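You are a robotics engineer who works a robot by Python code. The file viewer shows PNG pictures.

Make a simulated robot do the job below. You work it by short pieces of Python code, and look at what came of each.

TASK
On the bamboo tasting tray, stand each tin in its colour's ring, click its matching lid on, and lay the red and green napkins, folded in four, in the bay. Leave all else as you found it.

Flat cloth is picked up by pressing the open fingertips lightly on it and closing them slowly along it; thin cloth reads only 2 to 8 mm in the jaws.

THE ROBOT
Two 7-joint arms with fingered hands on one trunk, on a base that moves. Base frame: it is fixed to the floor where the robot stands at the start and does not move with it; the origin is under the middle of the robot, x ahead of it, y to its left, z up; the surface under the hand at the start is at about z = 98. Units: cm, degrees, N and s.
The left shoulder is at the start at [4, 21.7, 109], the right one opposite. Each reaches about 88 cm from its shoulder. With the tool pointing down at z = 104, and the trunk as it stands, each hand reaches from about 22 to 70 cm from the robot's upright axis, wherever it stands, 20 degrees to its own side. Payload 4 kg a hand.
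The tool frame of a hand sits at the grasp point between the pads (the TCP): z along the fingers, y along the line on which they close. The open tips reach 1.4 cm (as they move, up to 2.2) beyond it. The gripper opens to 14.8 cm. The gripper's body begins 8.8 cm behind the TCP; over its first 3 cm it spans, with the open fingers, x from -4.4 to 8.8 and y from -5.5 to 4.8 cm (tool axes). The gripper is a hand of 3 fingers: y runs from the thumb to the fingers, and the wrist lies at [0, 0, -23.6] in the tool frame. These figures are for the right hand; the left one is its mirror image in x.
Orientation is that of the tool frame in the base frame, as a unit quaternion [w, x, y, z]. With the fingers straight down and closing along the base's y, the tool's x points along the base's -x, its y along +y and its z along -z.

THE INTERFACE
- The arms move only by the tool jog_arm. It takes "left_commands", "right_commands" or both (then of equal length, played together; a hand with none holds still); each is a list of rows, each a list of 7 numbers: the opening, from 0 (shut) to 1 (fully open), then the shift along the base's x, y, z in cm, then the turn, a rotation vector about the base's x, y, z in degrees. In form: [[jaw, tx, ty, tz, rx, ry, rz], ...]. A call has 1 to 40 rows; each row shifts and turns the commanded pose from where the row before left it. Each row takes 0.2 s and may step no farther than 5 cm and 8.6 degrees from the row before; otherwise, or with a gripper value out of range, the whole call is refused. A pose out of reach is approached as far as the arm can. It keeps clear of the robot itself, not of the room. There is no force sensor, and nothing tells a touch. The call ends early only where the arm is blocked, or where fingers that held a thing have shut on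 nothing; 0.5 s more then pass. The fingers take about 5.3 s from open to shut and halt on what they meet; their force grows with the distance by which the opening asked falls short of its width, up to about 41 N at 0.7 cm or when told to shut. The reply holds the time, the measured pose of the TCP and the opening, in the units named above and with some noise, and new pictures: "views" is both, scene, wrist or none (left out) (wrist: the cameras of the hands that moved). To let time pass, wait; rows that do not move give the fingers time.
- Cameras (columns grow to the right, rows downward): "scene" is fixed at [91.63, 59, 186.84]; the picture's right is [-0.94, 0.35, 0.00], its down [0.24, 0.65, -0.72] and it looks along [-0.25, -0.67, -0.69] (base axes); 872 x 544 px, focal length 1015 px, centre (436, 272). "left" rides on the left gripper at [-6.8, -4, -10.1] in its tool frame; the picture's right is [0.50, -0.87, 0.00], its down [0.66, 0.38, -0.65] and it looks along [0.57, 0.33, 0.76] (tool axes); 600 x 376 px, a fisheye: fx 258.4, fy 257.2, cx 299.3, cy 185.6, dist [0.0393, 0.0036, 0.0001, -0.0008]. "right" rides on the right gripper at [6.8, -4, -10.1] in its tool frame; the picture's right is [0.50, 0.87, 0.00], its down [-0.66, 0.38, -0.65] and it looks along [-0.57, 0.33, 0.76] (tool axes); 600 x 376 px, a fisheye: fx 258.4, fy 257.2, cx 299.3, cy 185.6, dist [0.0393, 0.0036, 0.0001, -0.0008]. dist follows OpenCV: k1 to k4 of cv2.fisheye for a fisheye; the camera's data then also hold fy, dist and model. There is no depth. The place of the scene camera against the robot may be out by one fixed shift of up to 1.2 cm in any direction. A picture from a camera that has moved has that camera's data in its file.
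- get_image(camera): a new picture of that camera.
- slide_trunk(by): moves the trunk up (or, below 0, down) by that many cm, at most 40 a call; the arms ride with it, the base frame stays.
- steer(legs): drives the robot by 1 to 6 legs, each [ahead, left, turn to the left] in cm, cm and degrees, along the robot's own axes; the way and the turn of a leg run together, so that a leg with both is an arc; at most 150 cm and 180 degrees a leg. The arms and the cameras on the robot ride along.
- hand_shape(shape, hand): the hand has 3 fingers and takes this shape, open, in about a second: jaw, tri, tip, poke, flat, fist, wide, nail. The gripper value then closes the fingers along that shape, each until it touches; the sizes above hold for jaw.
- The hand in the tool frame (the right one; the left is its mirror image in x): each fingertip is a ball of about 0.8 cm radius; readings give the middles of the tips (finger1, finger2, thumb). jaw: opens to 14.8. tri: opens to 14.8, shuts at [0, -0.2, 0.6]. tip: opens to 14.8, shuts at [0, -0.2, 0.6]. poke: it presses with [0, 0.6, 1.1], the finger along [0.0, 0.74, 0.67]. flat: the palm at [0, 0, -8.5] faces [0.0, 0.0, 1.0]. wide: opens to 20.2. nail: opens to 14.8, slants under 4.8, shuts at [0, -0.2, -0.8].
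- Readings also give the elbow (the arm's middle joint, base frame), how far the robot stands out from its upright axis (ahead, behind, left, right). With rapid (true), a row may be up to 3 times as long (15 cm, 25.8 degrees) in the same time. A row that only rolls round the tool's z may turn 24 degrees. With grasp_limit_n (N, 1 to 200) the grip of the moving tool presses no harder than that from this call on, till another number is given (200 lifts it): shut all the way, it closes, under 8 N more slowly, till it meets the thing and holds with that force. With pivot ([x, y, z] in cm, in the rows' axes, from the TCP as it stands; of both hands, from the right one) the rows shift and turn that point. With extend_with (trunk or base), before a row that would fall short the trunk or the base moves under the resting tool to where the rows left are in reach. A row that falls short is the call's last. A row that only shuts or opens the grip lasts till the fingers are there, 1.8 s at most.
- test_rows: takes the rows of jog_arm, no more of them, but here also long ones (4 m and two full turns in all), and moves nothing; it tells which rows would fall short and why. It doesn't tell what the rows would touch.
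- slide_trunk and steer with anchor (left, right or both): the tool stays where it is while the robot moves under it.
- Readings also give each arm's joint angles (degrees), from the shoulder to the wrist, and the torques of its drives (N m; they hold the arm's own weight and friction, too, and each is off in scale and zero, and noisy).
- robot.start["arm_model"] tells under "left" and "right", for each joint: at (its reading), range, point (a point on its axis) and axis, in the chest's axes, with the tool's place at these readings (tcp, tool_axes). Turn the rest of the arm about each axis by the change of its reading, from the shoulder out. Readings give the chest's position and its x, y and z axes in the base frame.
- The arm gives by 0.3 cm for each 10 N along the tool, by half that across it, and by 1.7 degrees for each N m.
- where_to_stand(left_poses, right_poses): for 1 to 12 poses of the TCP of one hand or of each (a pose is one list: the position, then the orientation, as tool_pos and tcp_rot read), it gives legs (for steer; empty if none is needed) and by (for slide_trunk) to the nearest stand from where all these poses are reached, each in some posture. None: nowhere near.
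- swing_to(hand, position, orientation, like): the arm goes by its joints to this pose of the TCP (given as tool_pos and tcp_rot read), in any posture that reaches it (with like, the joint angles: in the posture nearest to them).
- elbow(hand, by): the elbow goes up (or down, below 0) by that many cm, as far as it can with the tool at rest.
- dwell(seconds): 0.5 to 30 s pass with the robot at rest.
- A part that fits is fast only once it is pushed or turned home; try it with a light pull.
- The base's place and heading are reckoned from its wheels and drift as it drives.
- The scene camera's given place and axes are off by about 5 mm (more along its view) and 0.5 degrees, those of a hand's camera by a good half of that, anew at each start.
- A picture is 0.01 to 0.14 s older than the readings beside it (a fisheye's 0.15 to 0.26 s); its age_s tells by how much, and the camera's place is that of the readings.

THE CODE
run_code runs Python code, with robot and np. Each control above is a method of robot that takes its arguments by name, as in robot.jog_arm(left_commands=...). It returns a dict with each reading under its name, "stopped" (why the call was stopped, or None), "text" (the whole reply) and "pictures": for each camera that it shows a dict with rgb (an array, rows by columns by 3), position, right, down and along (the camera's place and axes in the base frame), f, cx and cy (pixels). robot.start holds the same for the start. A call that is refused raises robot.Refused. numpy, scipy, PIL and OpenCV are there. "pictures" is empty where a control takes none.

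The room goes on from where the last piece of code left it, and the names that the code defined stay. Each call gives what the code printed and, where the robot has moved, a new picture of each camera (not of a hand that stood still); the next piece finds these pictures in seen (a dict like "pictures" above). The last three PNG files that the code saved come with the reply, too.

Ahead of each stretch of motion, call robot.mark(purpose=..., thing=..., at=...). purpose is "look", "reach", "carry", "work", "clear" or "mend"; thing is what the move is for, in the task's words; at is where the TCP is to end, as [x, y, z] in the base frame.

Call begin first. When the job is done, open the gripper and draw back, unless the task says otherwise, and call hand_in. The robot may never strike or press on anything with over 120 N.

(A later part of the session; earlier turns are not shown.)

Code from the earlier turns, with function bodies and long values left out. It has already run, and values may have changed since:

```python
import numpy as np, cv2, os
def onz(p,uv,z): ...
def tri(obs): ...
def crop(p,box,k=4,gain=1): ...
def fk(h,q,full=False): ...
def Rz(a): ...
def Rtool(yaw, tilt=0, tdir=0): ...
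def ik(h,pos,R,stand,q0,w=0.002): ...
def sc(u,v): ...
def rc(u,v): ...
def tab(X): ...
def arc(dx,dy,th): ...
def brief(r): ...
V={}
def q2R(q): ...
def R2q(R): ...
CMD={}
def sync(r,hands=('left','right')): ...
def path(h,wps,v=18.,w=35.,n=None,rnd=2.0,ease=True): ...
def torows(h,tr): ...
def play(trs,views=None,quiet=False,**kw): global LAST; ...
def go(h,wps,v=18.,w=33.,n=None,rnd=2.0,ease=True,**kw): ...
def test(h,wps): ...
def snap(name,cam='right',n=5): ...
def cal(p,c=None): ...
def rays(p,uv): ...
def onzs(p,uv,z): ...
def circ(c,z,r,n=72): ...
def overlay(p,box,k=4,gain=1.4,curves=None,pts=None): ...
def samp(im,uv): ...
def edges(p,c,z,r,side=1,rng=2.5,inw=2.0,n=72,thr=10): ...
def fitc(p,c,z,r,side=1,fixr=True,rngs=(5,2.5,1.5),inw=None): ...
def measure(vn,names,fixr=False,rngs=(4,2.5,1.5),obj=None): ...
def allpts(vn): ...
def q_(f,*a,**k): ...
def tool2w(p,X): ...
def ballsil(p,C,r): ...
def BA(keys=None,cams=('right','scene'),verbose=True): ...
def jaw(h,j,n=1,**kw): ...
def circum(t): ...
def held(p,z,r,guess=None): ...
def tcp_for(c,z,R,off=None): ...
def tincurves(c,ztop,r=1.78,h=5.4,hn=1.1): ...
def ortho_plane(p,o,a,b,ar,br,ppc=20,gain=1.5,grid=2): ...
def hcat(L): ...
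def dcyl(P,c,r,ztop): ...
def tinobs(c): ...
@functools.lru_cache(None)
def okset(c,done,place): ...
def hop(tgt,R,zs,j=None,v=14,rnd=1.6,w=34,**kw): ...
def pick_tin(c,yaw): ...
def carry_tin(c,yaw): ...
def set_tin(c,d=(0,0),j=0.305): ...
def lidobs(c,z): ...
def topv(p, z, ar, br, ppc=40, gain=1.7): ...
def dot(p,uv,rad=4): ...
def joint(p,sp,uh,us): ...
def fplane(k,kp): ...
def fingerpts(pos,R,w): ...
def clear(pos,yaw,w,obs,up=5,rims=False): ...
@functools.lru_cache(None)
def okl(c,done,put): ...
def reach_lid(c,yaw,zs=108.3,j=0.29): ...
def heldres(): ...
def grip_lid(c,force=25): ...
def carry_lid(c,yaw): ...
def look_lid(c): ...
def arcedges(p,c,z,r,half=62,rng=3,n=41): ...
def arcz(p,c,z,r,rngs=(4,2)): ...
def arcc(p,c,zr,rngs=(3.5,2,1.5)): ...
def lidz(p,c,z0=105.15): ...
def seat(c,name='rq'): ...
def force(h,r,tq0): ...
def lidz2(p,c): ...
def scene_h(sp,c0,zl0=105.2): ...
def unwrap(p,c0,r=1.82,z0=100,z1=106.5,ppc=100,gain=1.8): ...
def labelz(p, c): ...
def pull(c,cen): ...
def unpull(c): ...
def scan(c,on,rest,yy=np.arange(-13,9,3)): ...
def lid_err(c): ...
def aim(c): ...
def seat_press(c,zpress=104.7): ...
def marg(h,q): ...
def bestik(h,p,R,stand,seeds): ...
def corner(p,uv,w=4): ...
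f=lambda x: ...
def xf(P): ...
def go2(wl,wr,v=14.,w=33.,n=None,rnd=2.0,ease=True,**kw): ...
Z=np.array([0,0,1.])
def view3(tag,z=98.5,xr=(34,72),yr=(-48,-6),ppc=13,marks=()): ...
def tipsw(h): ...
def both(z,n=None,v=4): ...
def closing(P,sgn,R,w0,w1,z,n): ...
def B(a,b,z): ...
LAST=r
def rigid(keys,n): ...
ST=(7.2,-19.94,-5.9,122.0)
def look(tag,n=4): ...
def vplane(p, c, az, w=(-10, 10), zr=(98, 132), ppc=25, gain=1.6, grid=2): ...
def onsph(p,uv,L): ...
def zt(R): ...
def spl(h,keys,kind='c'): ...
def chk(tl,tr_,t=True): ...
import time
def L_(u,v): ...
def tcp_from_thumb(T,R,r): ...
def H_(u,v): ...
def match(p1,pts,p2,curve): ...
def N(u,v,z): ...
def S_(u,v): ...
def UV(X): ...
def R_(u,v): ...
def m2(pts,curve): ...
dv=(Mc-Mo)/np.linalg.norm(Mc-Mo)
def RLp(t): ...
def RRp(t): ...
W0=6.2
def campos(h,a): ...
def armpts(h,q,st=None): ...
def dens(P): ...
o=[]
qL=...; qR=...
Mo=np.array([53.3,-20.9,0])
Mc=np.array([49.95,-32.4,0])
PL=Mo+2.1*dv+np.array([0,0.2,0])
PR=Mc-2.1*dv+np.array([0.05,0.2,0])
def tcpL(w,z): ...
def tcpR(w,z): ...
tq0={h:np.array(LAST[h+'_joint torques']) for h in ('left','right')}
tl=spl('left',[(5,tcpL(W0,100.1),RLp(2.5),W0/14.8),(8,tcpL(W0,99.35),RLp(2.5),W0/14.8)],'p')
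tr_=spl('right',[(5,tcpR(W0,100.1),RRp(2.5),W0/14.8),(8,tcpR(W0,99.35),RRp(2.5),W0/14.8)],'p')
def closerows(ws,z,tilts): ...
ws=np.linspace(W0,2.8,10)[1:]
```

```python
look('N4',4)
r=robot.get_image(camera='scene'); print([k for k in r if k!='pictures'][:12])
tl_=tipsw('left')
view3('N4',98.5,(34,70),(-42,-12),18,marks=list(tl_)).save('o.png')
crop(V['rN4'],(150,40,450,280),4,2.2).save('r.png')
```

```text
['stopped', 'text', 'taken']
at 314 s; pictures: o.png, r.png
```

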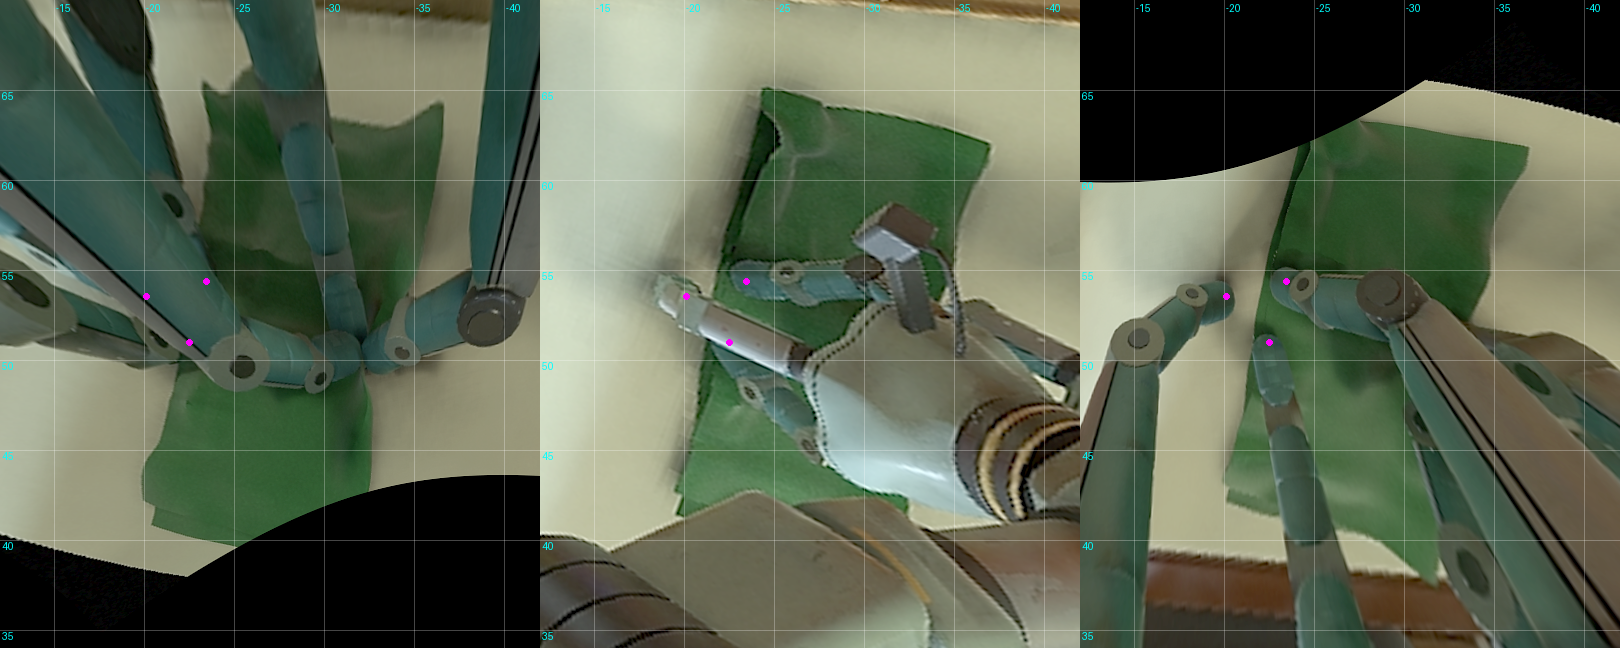

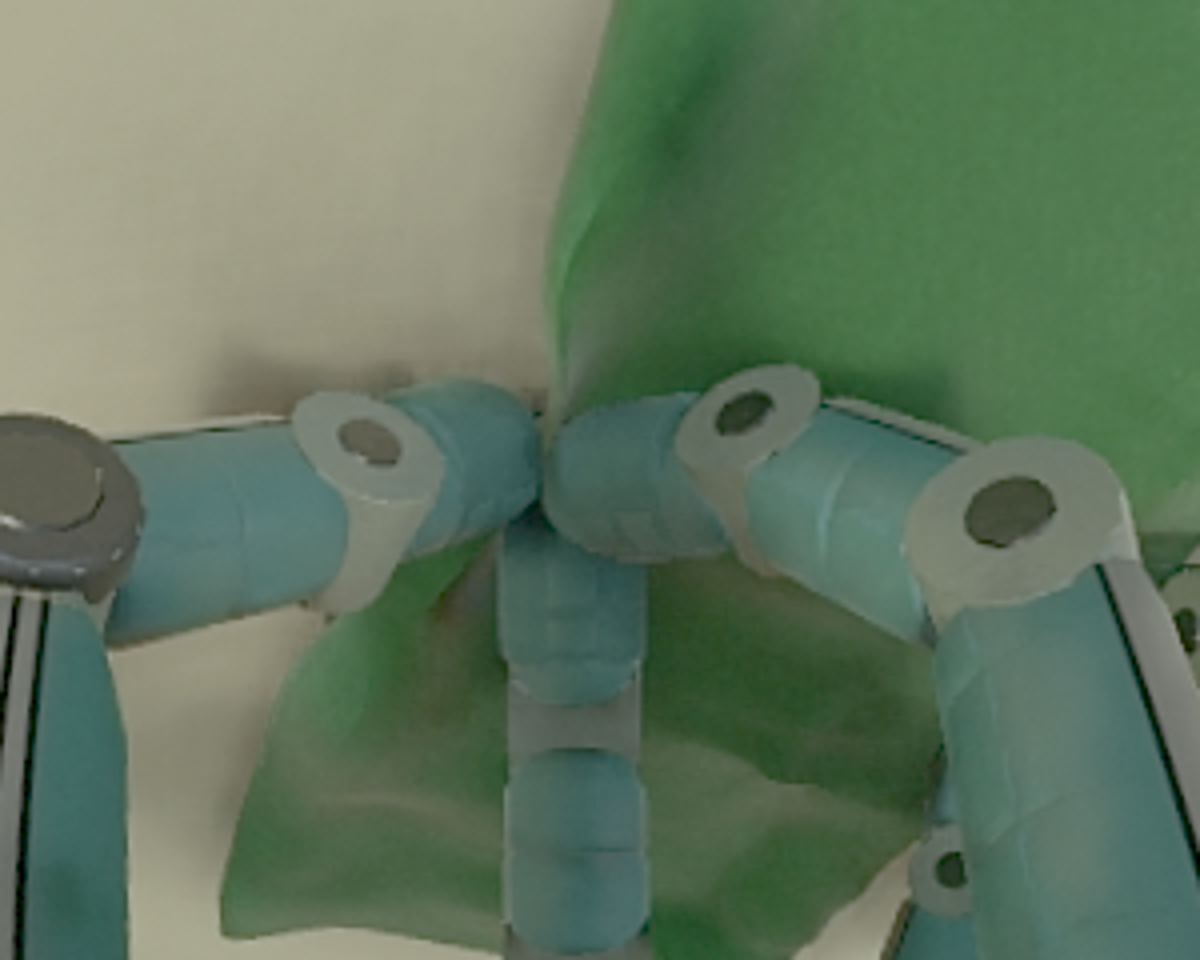

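```python
Mo=np.array([52.95,-22.05,0]);PL=Mo+2.2*dv+np.array([0.05,0.22,0])
pR=CMD['right'][0].copy();pL=CMD['left'][0].copy();W1=4.4
tl=spl('left',[(2,pL+0.9*Z,RLp(2),2.9/14.8),(6,tcpL(W1,100.3),RLp(0),W1/14.8),(9,tcpL(W1,99.2),RLp(0),W1/14.8)],'p')
tr_=spl('right',[(7,pR+0.55*Z,RRp(14),0),(9,pR+0.55*Z,RRp(14),0)],'p')
tr_=[(a[0],a[1],0.0) for a in tr_]
play({'left':tl,'right':tr_})
for h in ('left','right'): print(h,force(h,LAST,tq0[h])[0],tipsw(h).round(2),LAST[h+'_width'])
look('N5',3)
crop(V['lN5'],(150,40,450,280),4,2.2).save('l.png')
```

```text
t 316.0 left pos [52.73, -22.78, 99.55] err [-0.07 -0.28  0.35] rot [-0.11 -0.04  0.13] w 4.34 q [  98   16  -99  101 -114   98   14] tq [16.46, -0.16, 4.02, -0.75, -0.27, -0.17, 0.03]
t 316.0 right pos [50.23, -31.55, 99.9] err [-0.05 -0.31  0.07] rot [-0.07 -0.03 -0.15] w 1.82 q [  75   32  -69  117 -134  114  144] tq [15.33, 1.35, 6.02, 0.25, 0.12, -0.08, -0.09]
left 5.489759710841437 [[ 53.54 -19.92  98.94]
 [ 49.86 -23.45  98.85]
 [ 54.72 -24.99  98.95]] 4.34
right 0.23011041479341507 [[ 49.76 -31.23  99.74]
 [ 50.75 -31.59  99.73]
 [ 49.79 -32.83  99.34]] 1.82
at 316 s; pictures: scene, right, left, l.png
```

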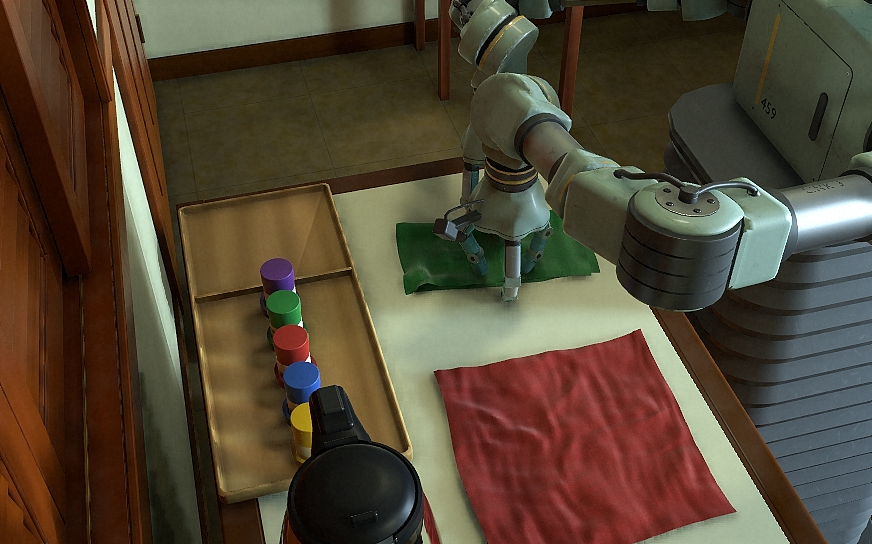

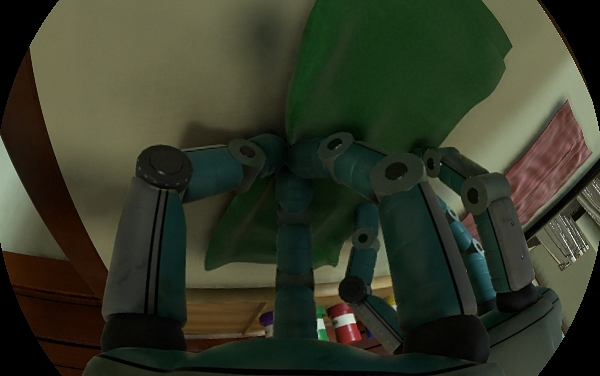

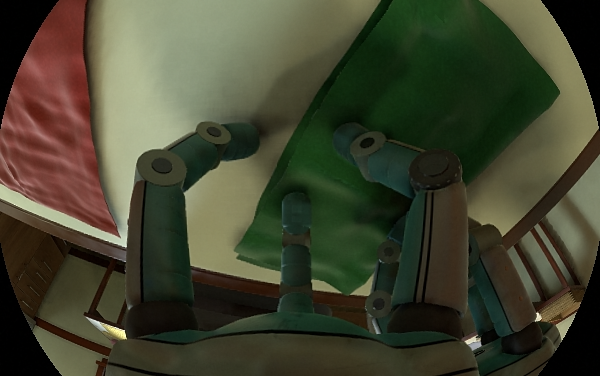

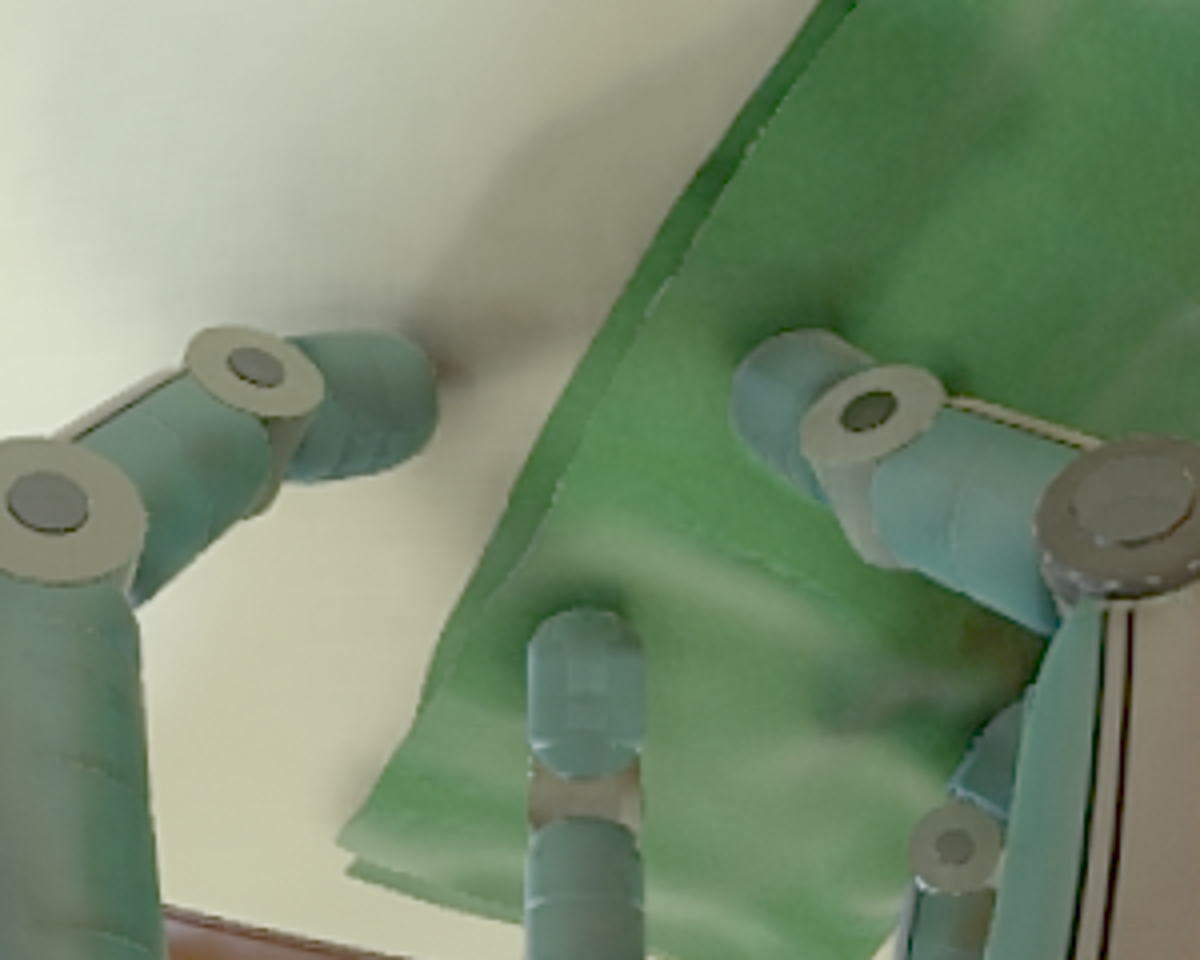

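```python
ws=list(np.linspace(W1,1.2,10)[1:])+[1.2,1.2,1.2]; js=list(np.linspace(W1,0.8,10)[1:])+[0.4,0,0]
play({'left':[(tcpL(w,99.2),RLp(min(3,0.3*i)),j/14.8) for i,(w,j) in enumerate(zip(ws,js))]})
for h in ('left','right'): print(h,force(h,LAST,tq0[h])[0],tipsw(h).round(2),LAST[h+'_width'],LAST[h+'_joint torques'])
look('N6',3)
crop(V['lN6'],(150,40,450,280),4,2.2).save('l.png')
crop(V['sN6'],(390,200,620,340),5,2.0).save('s.png')
```

```text
t 318.9 left pos [52.47, -23.55, 99.35] err [-0.1  -0.28  0.15] rot [-0.08  0.07  0.23] w 2.17 q [  97   16  -97  102 -113   96   14] tq [17.97, 1.4, 4.9, -0.1, -0.24, -0.21, 0.03]
left 1.9895203841716471 [[ 52.7  -22.92  99.39]
 [ 51.55 -23.77  99.45]
 [ 53.18 -24.21  99.32]] 2.17 [17.97, 1.4, 4.9, -0.1, -0.24, -0.21, 0.03]
right 0.06811037444341773 [[ 49.77 -31.22  99.73]
 [ 50.76 -31.58  99.72]
 [ 49.81 -32.82  99.33]] 1.82 [15.25, 1.12, 6.24, 0.13, 0.17, -0.08, -0.13]
at 319 s; pictures: scene, left, l.png, s.png
```

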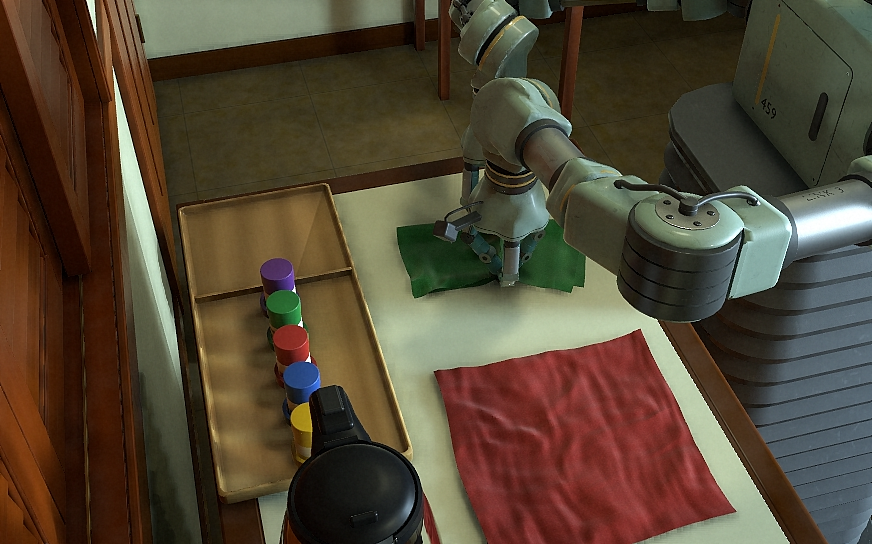

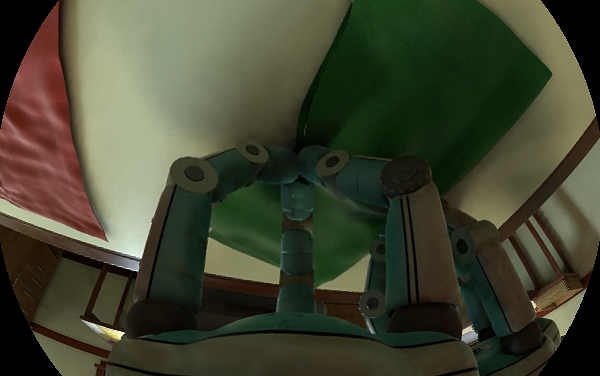

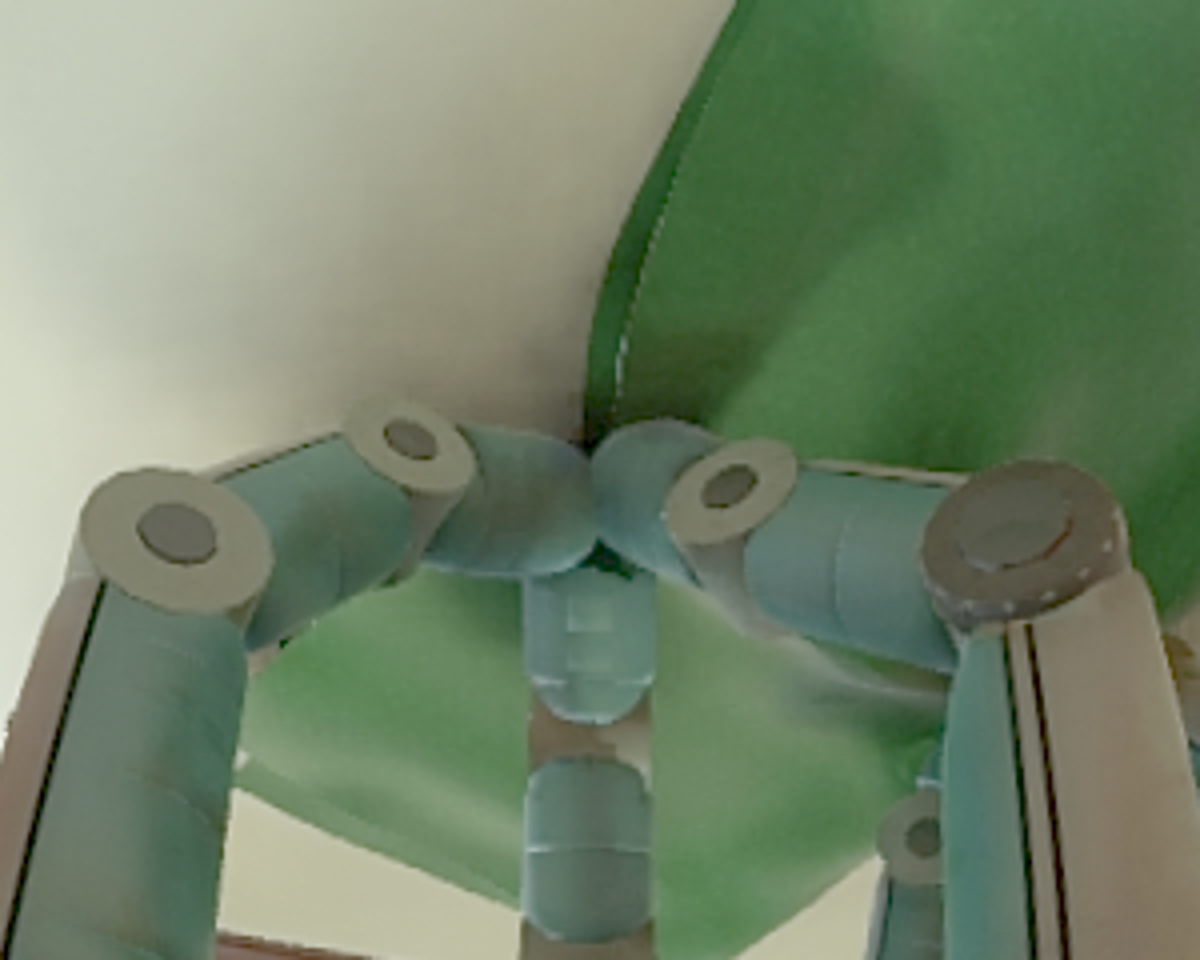

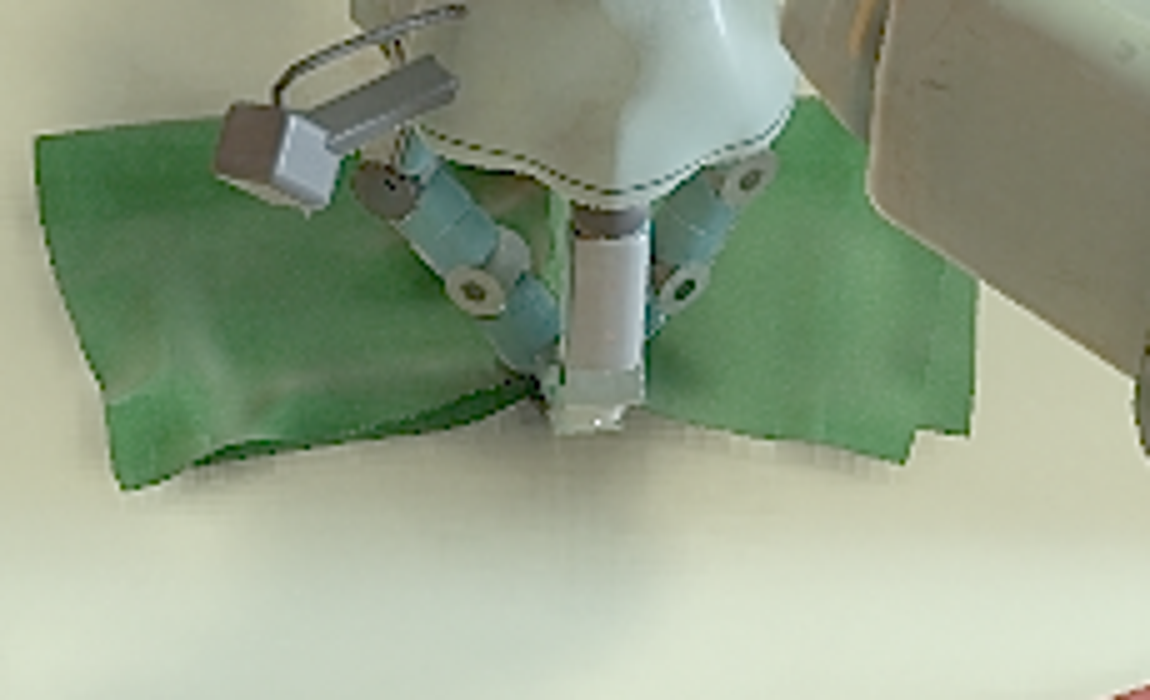

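```python
pR=CMD['right'][0].copy();pL=CMD['left'][0].copy()
tl=spl('left',[(8,np.r_[(pL-0.5*dv)[:2],103.8],RLp(9),0)],'p')
tr_=spl('right',[(8,np.r_[(pR+0.5*dv)[:2],103.9],RRp(12),0)],'p')
robot.mark(purpose="work",thing="green napkin",at=tl[-1][0].tolist())
play({'left':tl,'right':tr_})
look('N7',3)
crop(V['lN7'],(150,20,500,280),3,2.2).save('l.png')
crop(V['rN7'],(150,20,500,280),3,2.2).save('r.png')
crop(V['sN7'],(390,180,620,320),5,2.0).save('s.png')
```

```text
t 320.9 left pos [52.64, -23.1, 103.91] err [-0.08 -0.31  0.11] rot [-0.1   0.13 -0.01] w 2.1 q [  99   21  -92  103 -108   96   11] tq [18.46, 1.62, 5.06, -1.01, -0.06, -0.13, -0.01]
t 320.9 right pos [50.02, -31.97, 103.95] err [-0.12 -0.25  0.05] rot [ 0.1   0.23 -0.08] w 1.78 q [  81   32  -68  116 -131  119  143] tq [16.1, 0.91, 6.21, -0.76, 0.26, 0.13, -0.12]
at 321 s; pictures: scene, right, left, l.png, r.png, s.png
```

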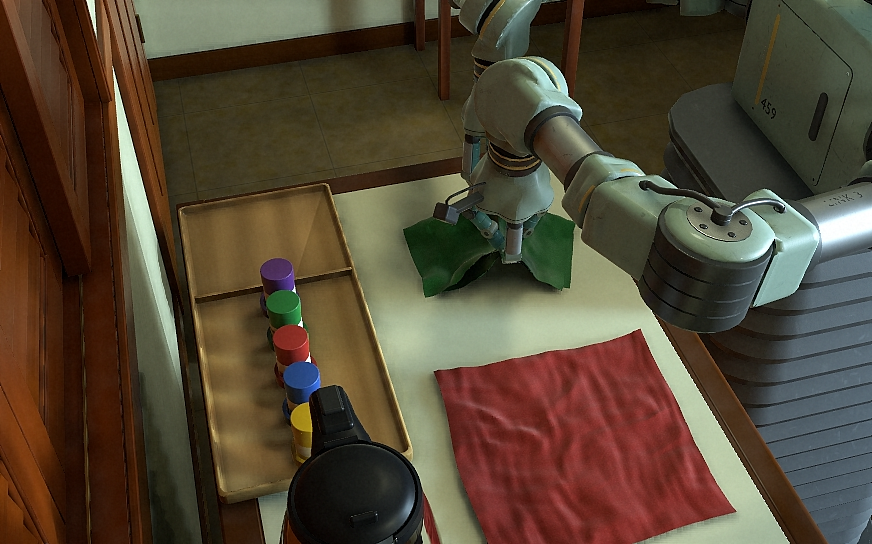

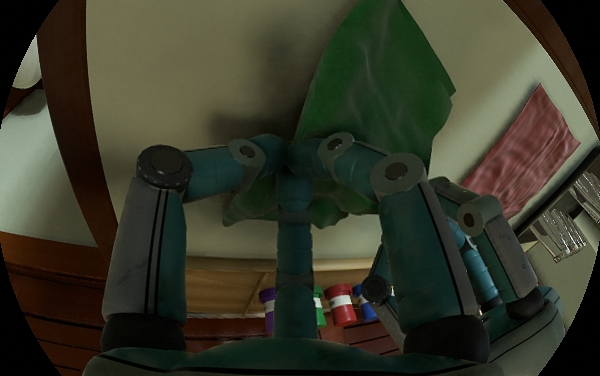

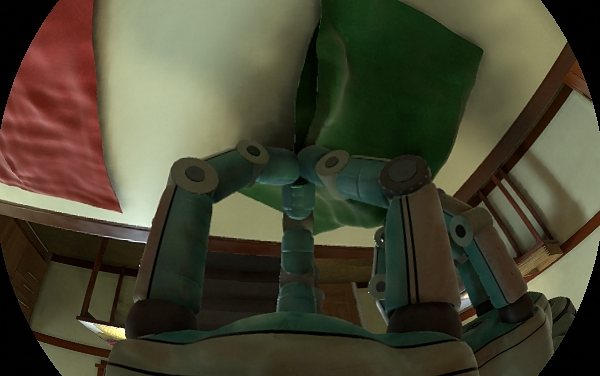

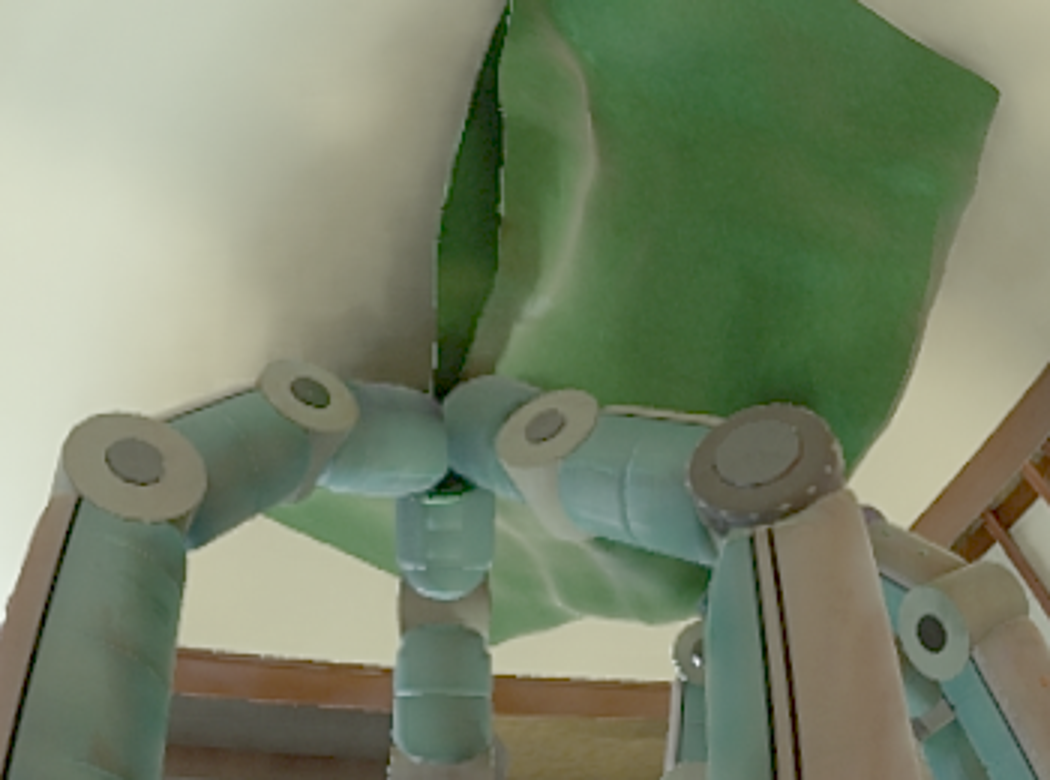

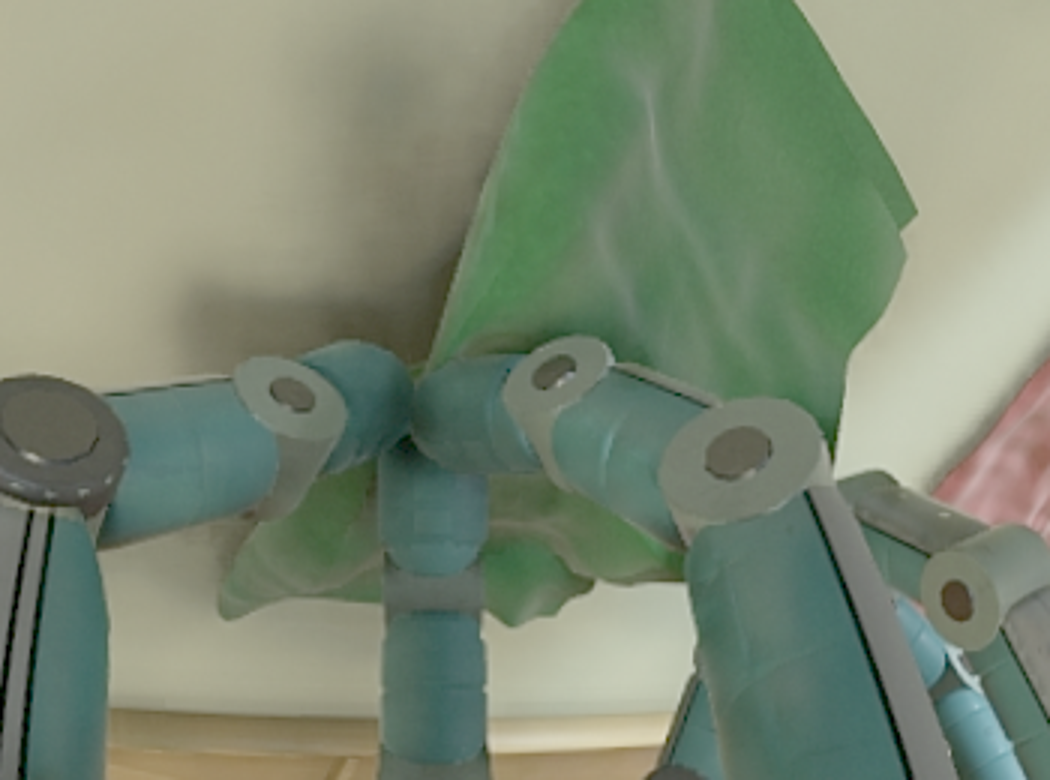

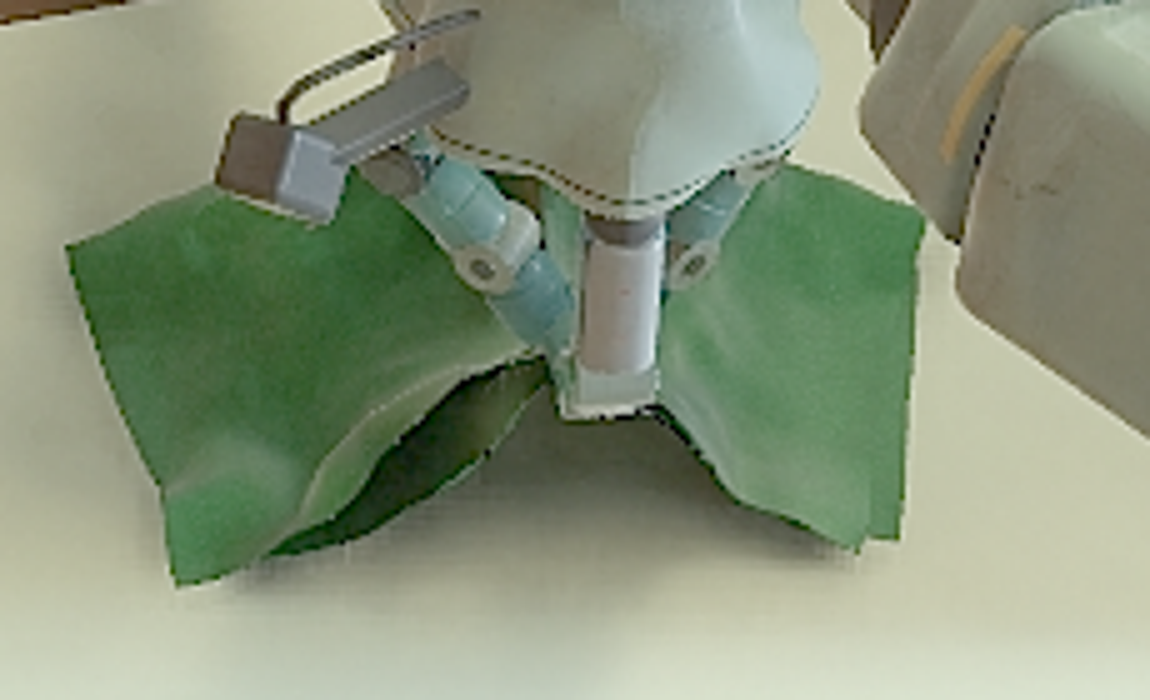

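```python
def clear2(tl,tr_,show=True):
    qL=np.array(LAST['left_joint angles']);qR=np.array(LAST['right_joint angles']);o=[];m=[]
    for a,b in zip(tl,tr_):
        qL,e1=ik('left',a[0],a[1],ST,qL);qR,e2=ik('right',b[0],b[1],ST,qR)
        o.append(np.linalg.norm(dens(armpts('left',qL))[:,None]-dens(armpts('right',qR))[None],axis=-1).min());m.append((marg('left',qL),marg('right',qR),e1+e2))
    m=np.array(m)
    if show: print('arm gap',np.round(min(o),1),'margins',m[:,:2].min(0).round(),'err',m[:,2].max().round(2),'end',qL.round(),qR.round())
    return min(o)
def pair(c,ang,g):
    u=np.array([-np.sin(np.radians(ang)),np.cos(np.radians(ang)),0]);c=np.array(c,float);return c+g/2*u,c-g/2*u
keys=[(8,(52.3,-27.9,111.5),-16,9.8,Rtool(44,10,-85),Rtool(-16,12,60)),(15,(60,-31.5,114.3),-13,10,Rtool(47,18,-50),Rtool(-13,17,35)),(23,(74,-37,114.6),-8,10,Rtool(52,34,-30),Rtool(-8,30,15)),(31,B(11.5,10,114),-5.8,10,Rtool(54,44,-24),Rtool(-6,37,10))]
tl=spl('left',[(k[0],pair(k[1],k[2],k[3])[0],k[4],0) for k in keys]);tr_=spl('right',[(k[0],pair(k[1],k[2],k[3])[1],k[5],0) for k in keys])
chk(tl,tr_);clear2(tl,tr_)
```

```text
gap [9.2 9.2 9.3 9.4 9.5 9.5 9.6 9.7 9.7 9.8 9.8 9.8 9.9 9.9 9.9 9.9 9.9 9.9 9.9 9.9 9.9 9.9 9.9 9.9 9.9 9.9 9.9 9.9 9.9 9.9 9.9]
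left max step 1.89 2.4 min z 104.03
right max step 2.0 2.2 min z 104.12
every row is in reach
left fingertips at the last pose, as now bent (base frame): [[83.4, -33.8, 114.0], [82.8, -34.9, 113.8], [83.9, -34.9, 114.6]]
right fingertips at the last pose, as now bent (base frame): [[82.1, -44.2, 113.6], [82.9, -44.3, 114.2], [82.4, -45.7, 113.7]]
arm gap 15.9 margins [18. 27.] err 0.0 end [  98.   -5.  -89.   39. -124.   67.    0.] [  92.   20.  -69.   52. -137.   86.   96.]
at 321 s; pictures: scene
```

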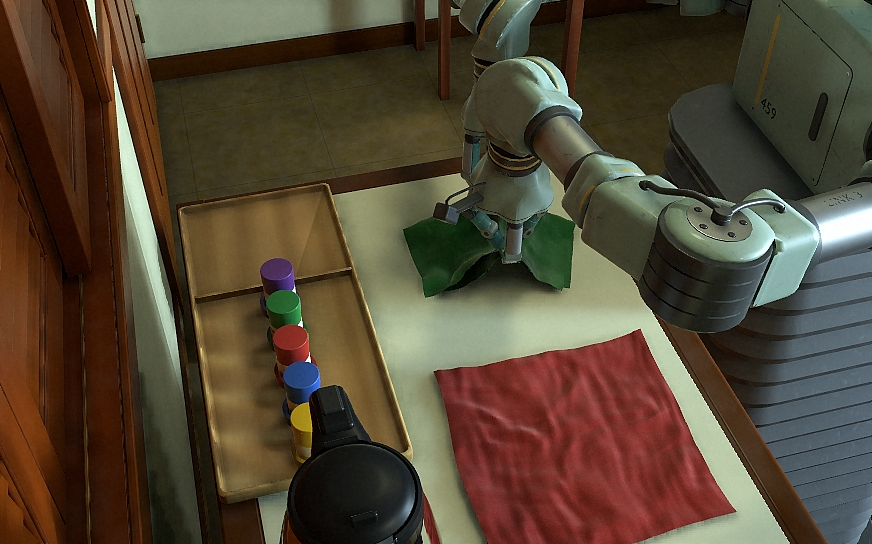

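```python
keys=[(7,(52.5,-28,111),-16,9.8,Rtool(44,10,-85),Rtool(-16,12,60)),(15,(59,-31,114.3),-13,10,Rtool(47,17,-50),Rtool(-13,16,35))]
tl=spl('left',[(k[0],pair(k[1],k[2],k[3])[0],k[4],0) for k in keys],'p');tr_=spl('right',[(k[0],pair(k[1],k[2],k[3])[1],k[5],0) for k in keys],'p')
robot.mark(purpose="carry",thing="green napkin",at=B(6.5,0.3,101.3).tolist())
play({'left':tl,'right':tr_})
time.sleep(1.5)
look('N8',3)
crop(V['lN8'],(100,0,500,280),3,2.2).save('l.png')
crop(V['rN8'],(100,0,500,280),3,2.2).save('r.png')
crop(V['sN8'],(360,90,540,290),5,2.0).save('s.png')
```

```text
t 324.7 left pos [60.05, -26.5, 114.46] err [-0.07 -0.37  0.16] rot [-0.23 -0.11 -0.05] w 1.89 q [ 109   17  -90   91 -110   96    9] tq [18.84, 2.79, 4.15, -2.63, -0.77, 0.07, -0.01]
t 324.7 right pos [57.81, -36.06, 114.39] err [-0.07 -0.19  0.09] rot [-0.01  0.04 -0.1 ] w 1.78 q [  96   33  -70  102 -129  121  126] tq [15.79, 2.16, 5.93, -1.31, -0.23, 0.25, -0.07]
at 328 s; pictures: scene, right, left, l.png, r.png, s.png
```

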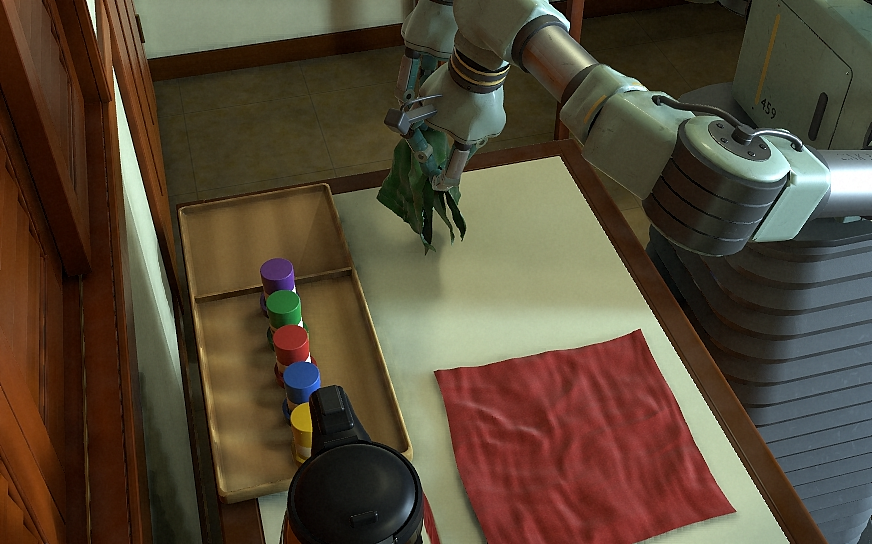

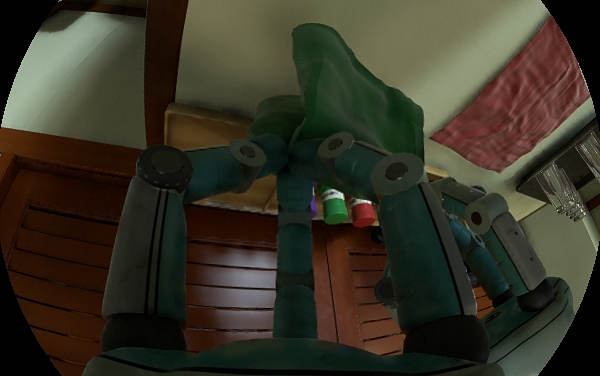

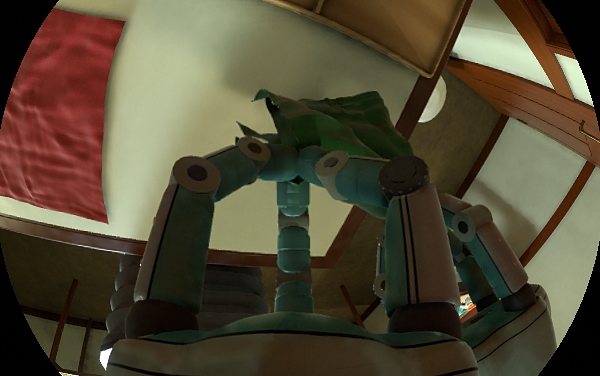

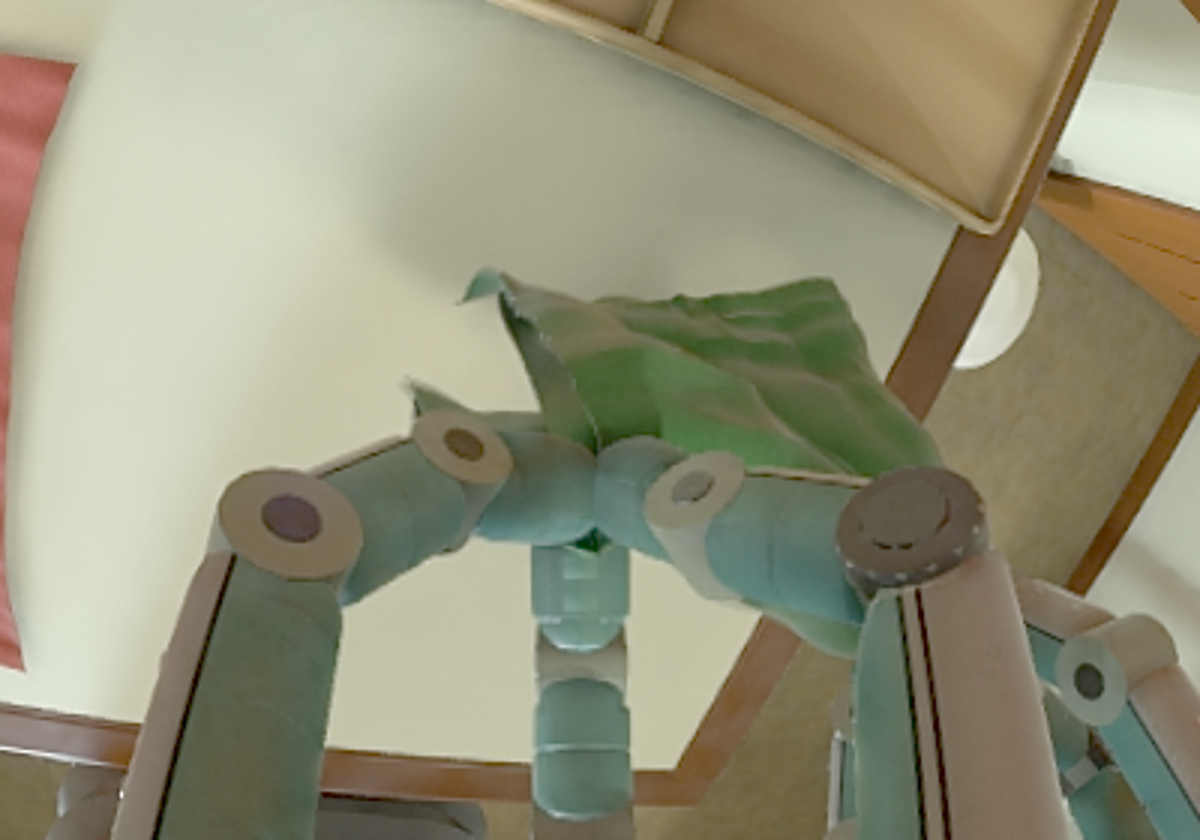

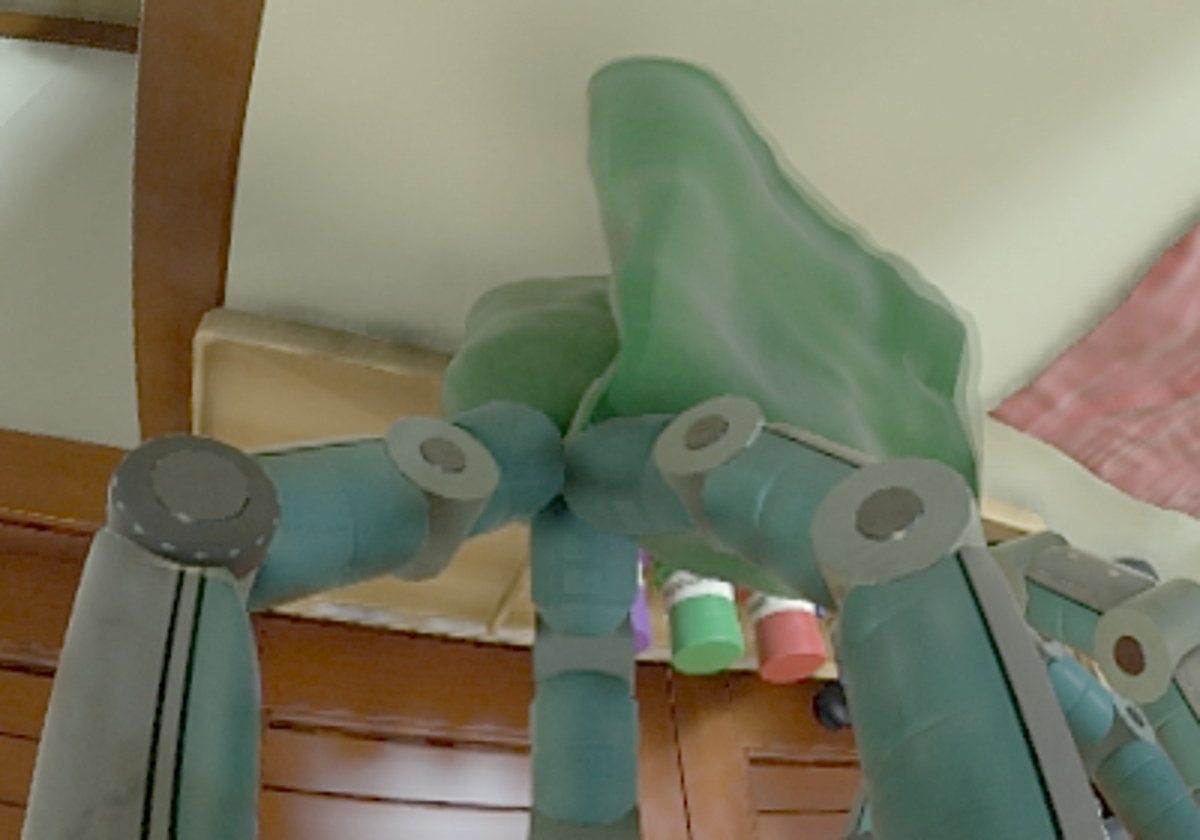

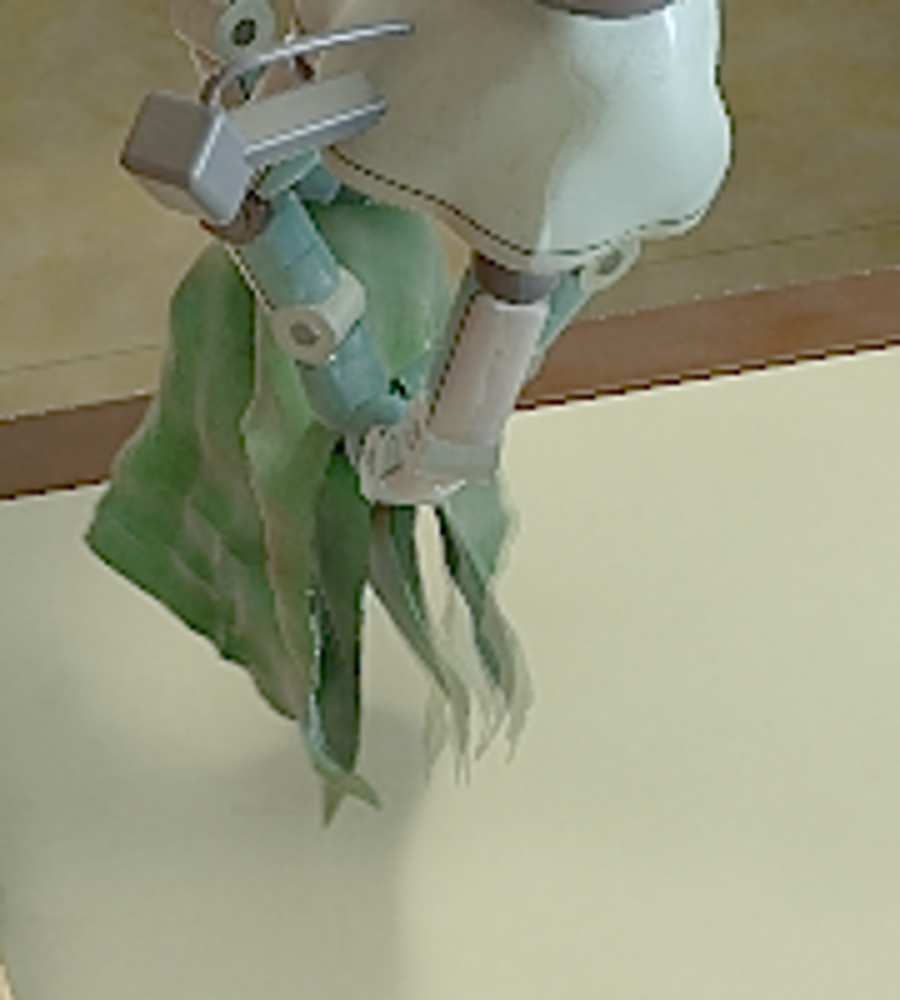

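```python
pr,ps,pl=cal(V['rN8']),cal(V['sN8']),cal(V['lN8'])
def S_(u,v): return np.array([360+u/5-0.5,90+v/5-0.5])
def H_(u,v): return np.array([100+u/3-0.5,v/3-0.5])
cL=np.array(LAST['left_tool_pos']);cR=np.array(LAST['right_tool_pos']);cc=(cL+cR)/2;uy=(cL-cR)/np.linalg.norm(cL-cR);ux=np.cross(uy,Z)
def rel(X): return np.round([(X-cc)@ux,(X-cc)@uy,(X-cc)[2]],1)
for nm,o in [('far crease',[(ps,S_(85,540)),(pl,H_(833,280))]),('far open',[(ps,S_(327,825)),(pl,H_(460,303))]),('far open b',[(ps,S_(382,808)),(pl,H_(460,303))]),('near open',[(ps,S_(490,770)),(pl,H_(402,380))]),('far crease r',[(ps,S_(85,540)),(pr,H_(490,292))])]:
    X=tri(o);print(nm,rel(X[0]),np.round(X[1],2))
for z in (101.5,102.5,103.5): print('near crease',rel(onz(pr,H_(630,58),z)))
```

```text
far crease [  6.5  -4.4 -11. ] [0.19 0.19]
far open [  1.1   6.  -11.5] [0.73 0.73]
far open b [  0.4   6.  -11.3] [0.04 0.04]
near open [-1.9  6.9 -9.6] [0.07 0.07]
far crease r [  5.9  -5.  -12. ] [0.87 0.87]
near crease [ -3.2  -4.7 -12.9]
near crease [ -3.4  -5.  -11.9]
near crease [ -3.7  -5.2 -10.9]
at 328 s; pictures: none, as the robot has not moved
```

```python
keys=[(9,(72.5,-36.3,114.8),-8.5,9.9,Rtool(51,32,-31),Rtool(-9,28,17)),(18,B(11.9,11,113.6),-5.8,9.9,Rtool(54,44,-24),Rtool(-6,37,10))]
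tl=spl('left',[(k[0],pair(k[1],k[2],k[3])[0],k[4],0) for k in keys]);tr_=spl('right',[(k[0],pair(k[1],k[2],k[3])[1],k[5],0) for k in keys])
chk(tl,tr_,False);clear2(tl,tr_)
play({'left':tl,'right':tr_})
look('N9',2)
crop(V['lN9'],(100,0,500,280),3,2.2).save('l.png')
crop(V['rN9'],(100,0,500,280),3,2.2).save('r.png')
crop(V['sN9'],(130,110,380,330),4,2.0).save('s.png')
```

```text
gap [9.9 9.9 9.9 9.8 9.8 9.8 9.8 9.8 9.8 9.8 9.8 9.8 9.8 9.8 9.8 9.8 9.8 9.8]
left max step 2.2 2.6 min z 113.6
right max step 2.31 2.2 min z 113.6
arm gap 16.9 margins [14. 28.] err 0.0 end [  98.   -9.  -89.   29. -121.   66.   -5.] [  92.   18.  -69.   47. -135.   85.   93.]
t 335.7 left pos [84.58, -35.28, 113.66] err [ 0.19 -0.57  0.06] rot [-0.24  0.34 -0.18] w 1.57 q [  98  -10  -89   28 -120   66   -6] tq [22.5, 5.23, 2.3, -2.08, -0.75, -0.49, -0.02]
t 335.7 right pos [83.37, -44.77, 113.68] err [-0.02 -0.21  0.08] rot [0.2  0.12 0.03] w 1.78 q [  93   20  -69   49 -135   85   94] tq [19.98, 2.51, 4.2, -0.65, -0.8, -0.46, -0.11]
at 336 s; pictures: scene, right, left, l.png, r.png, s.png
```

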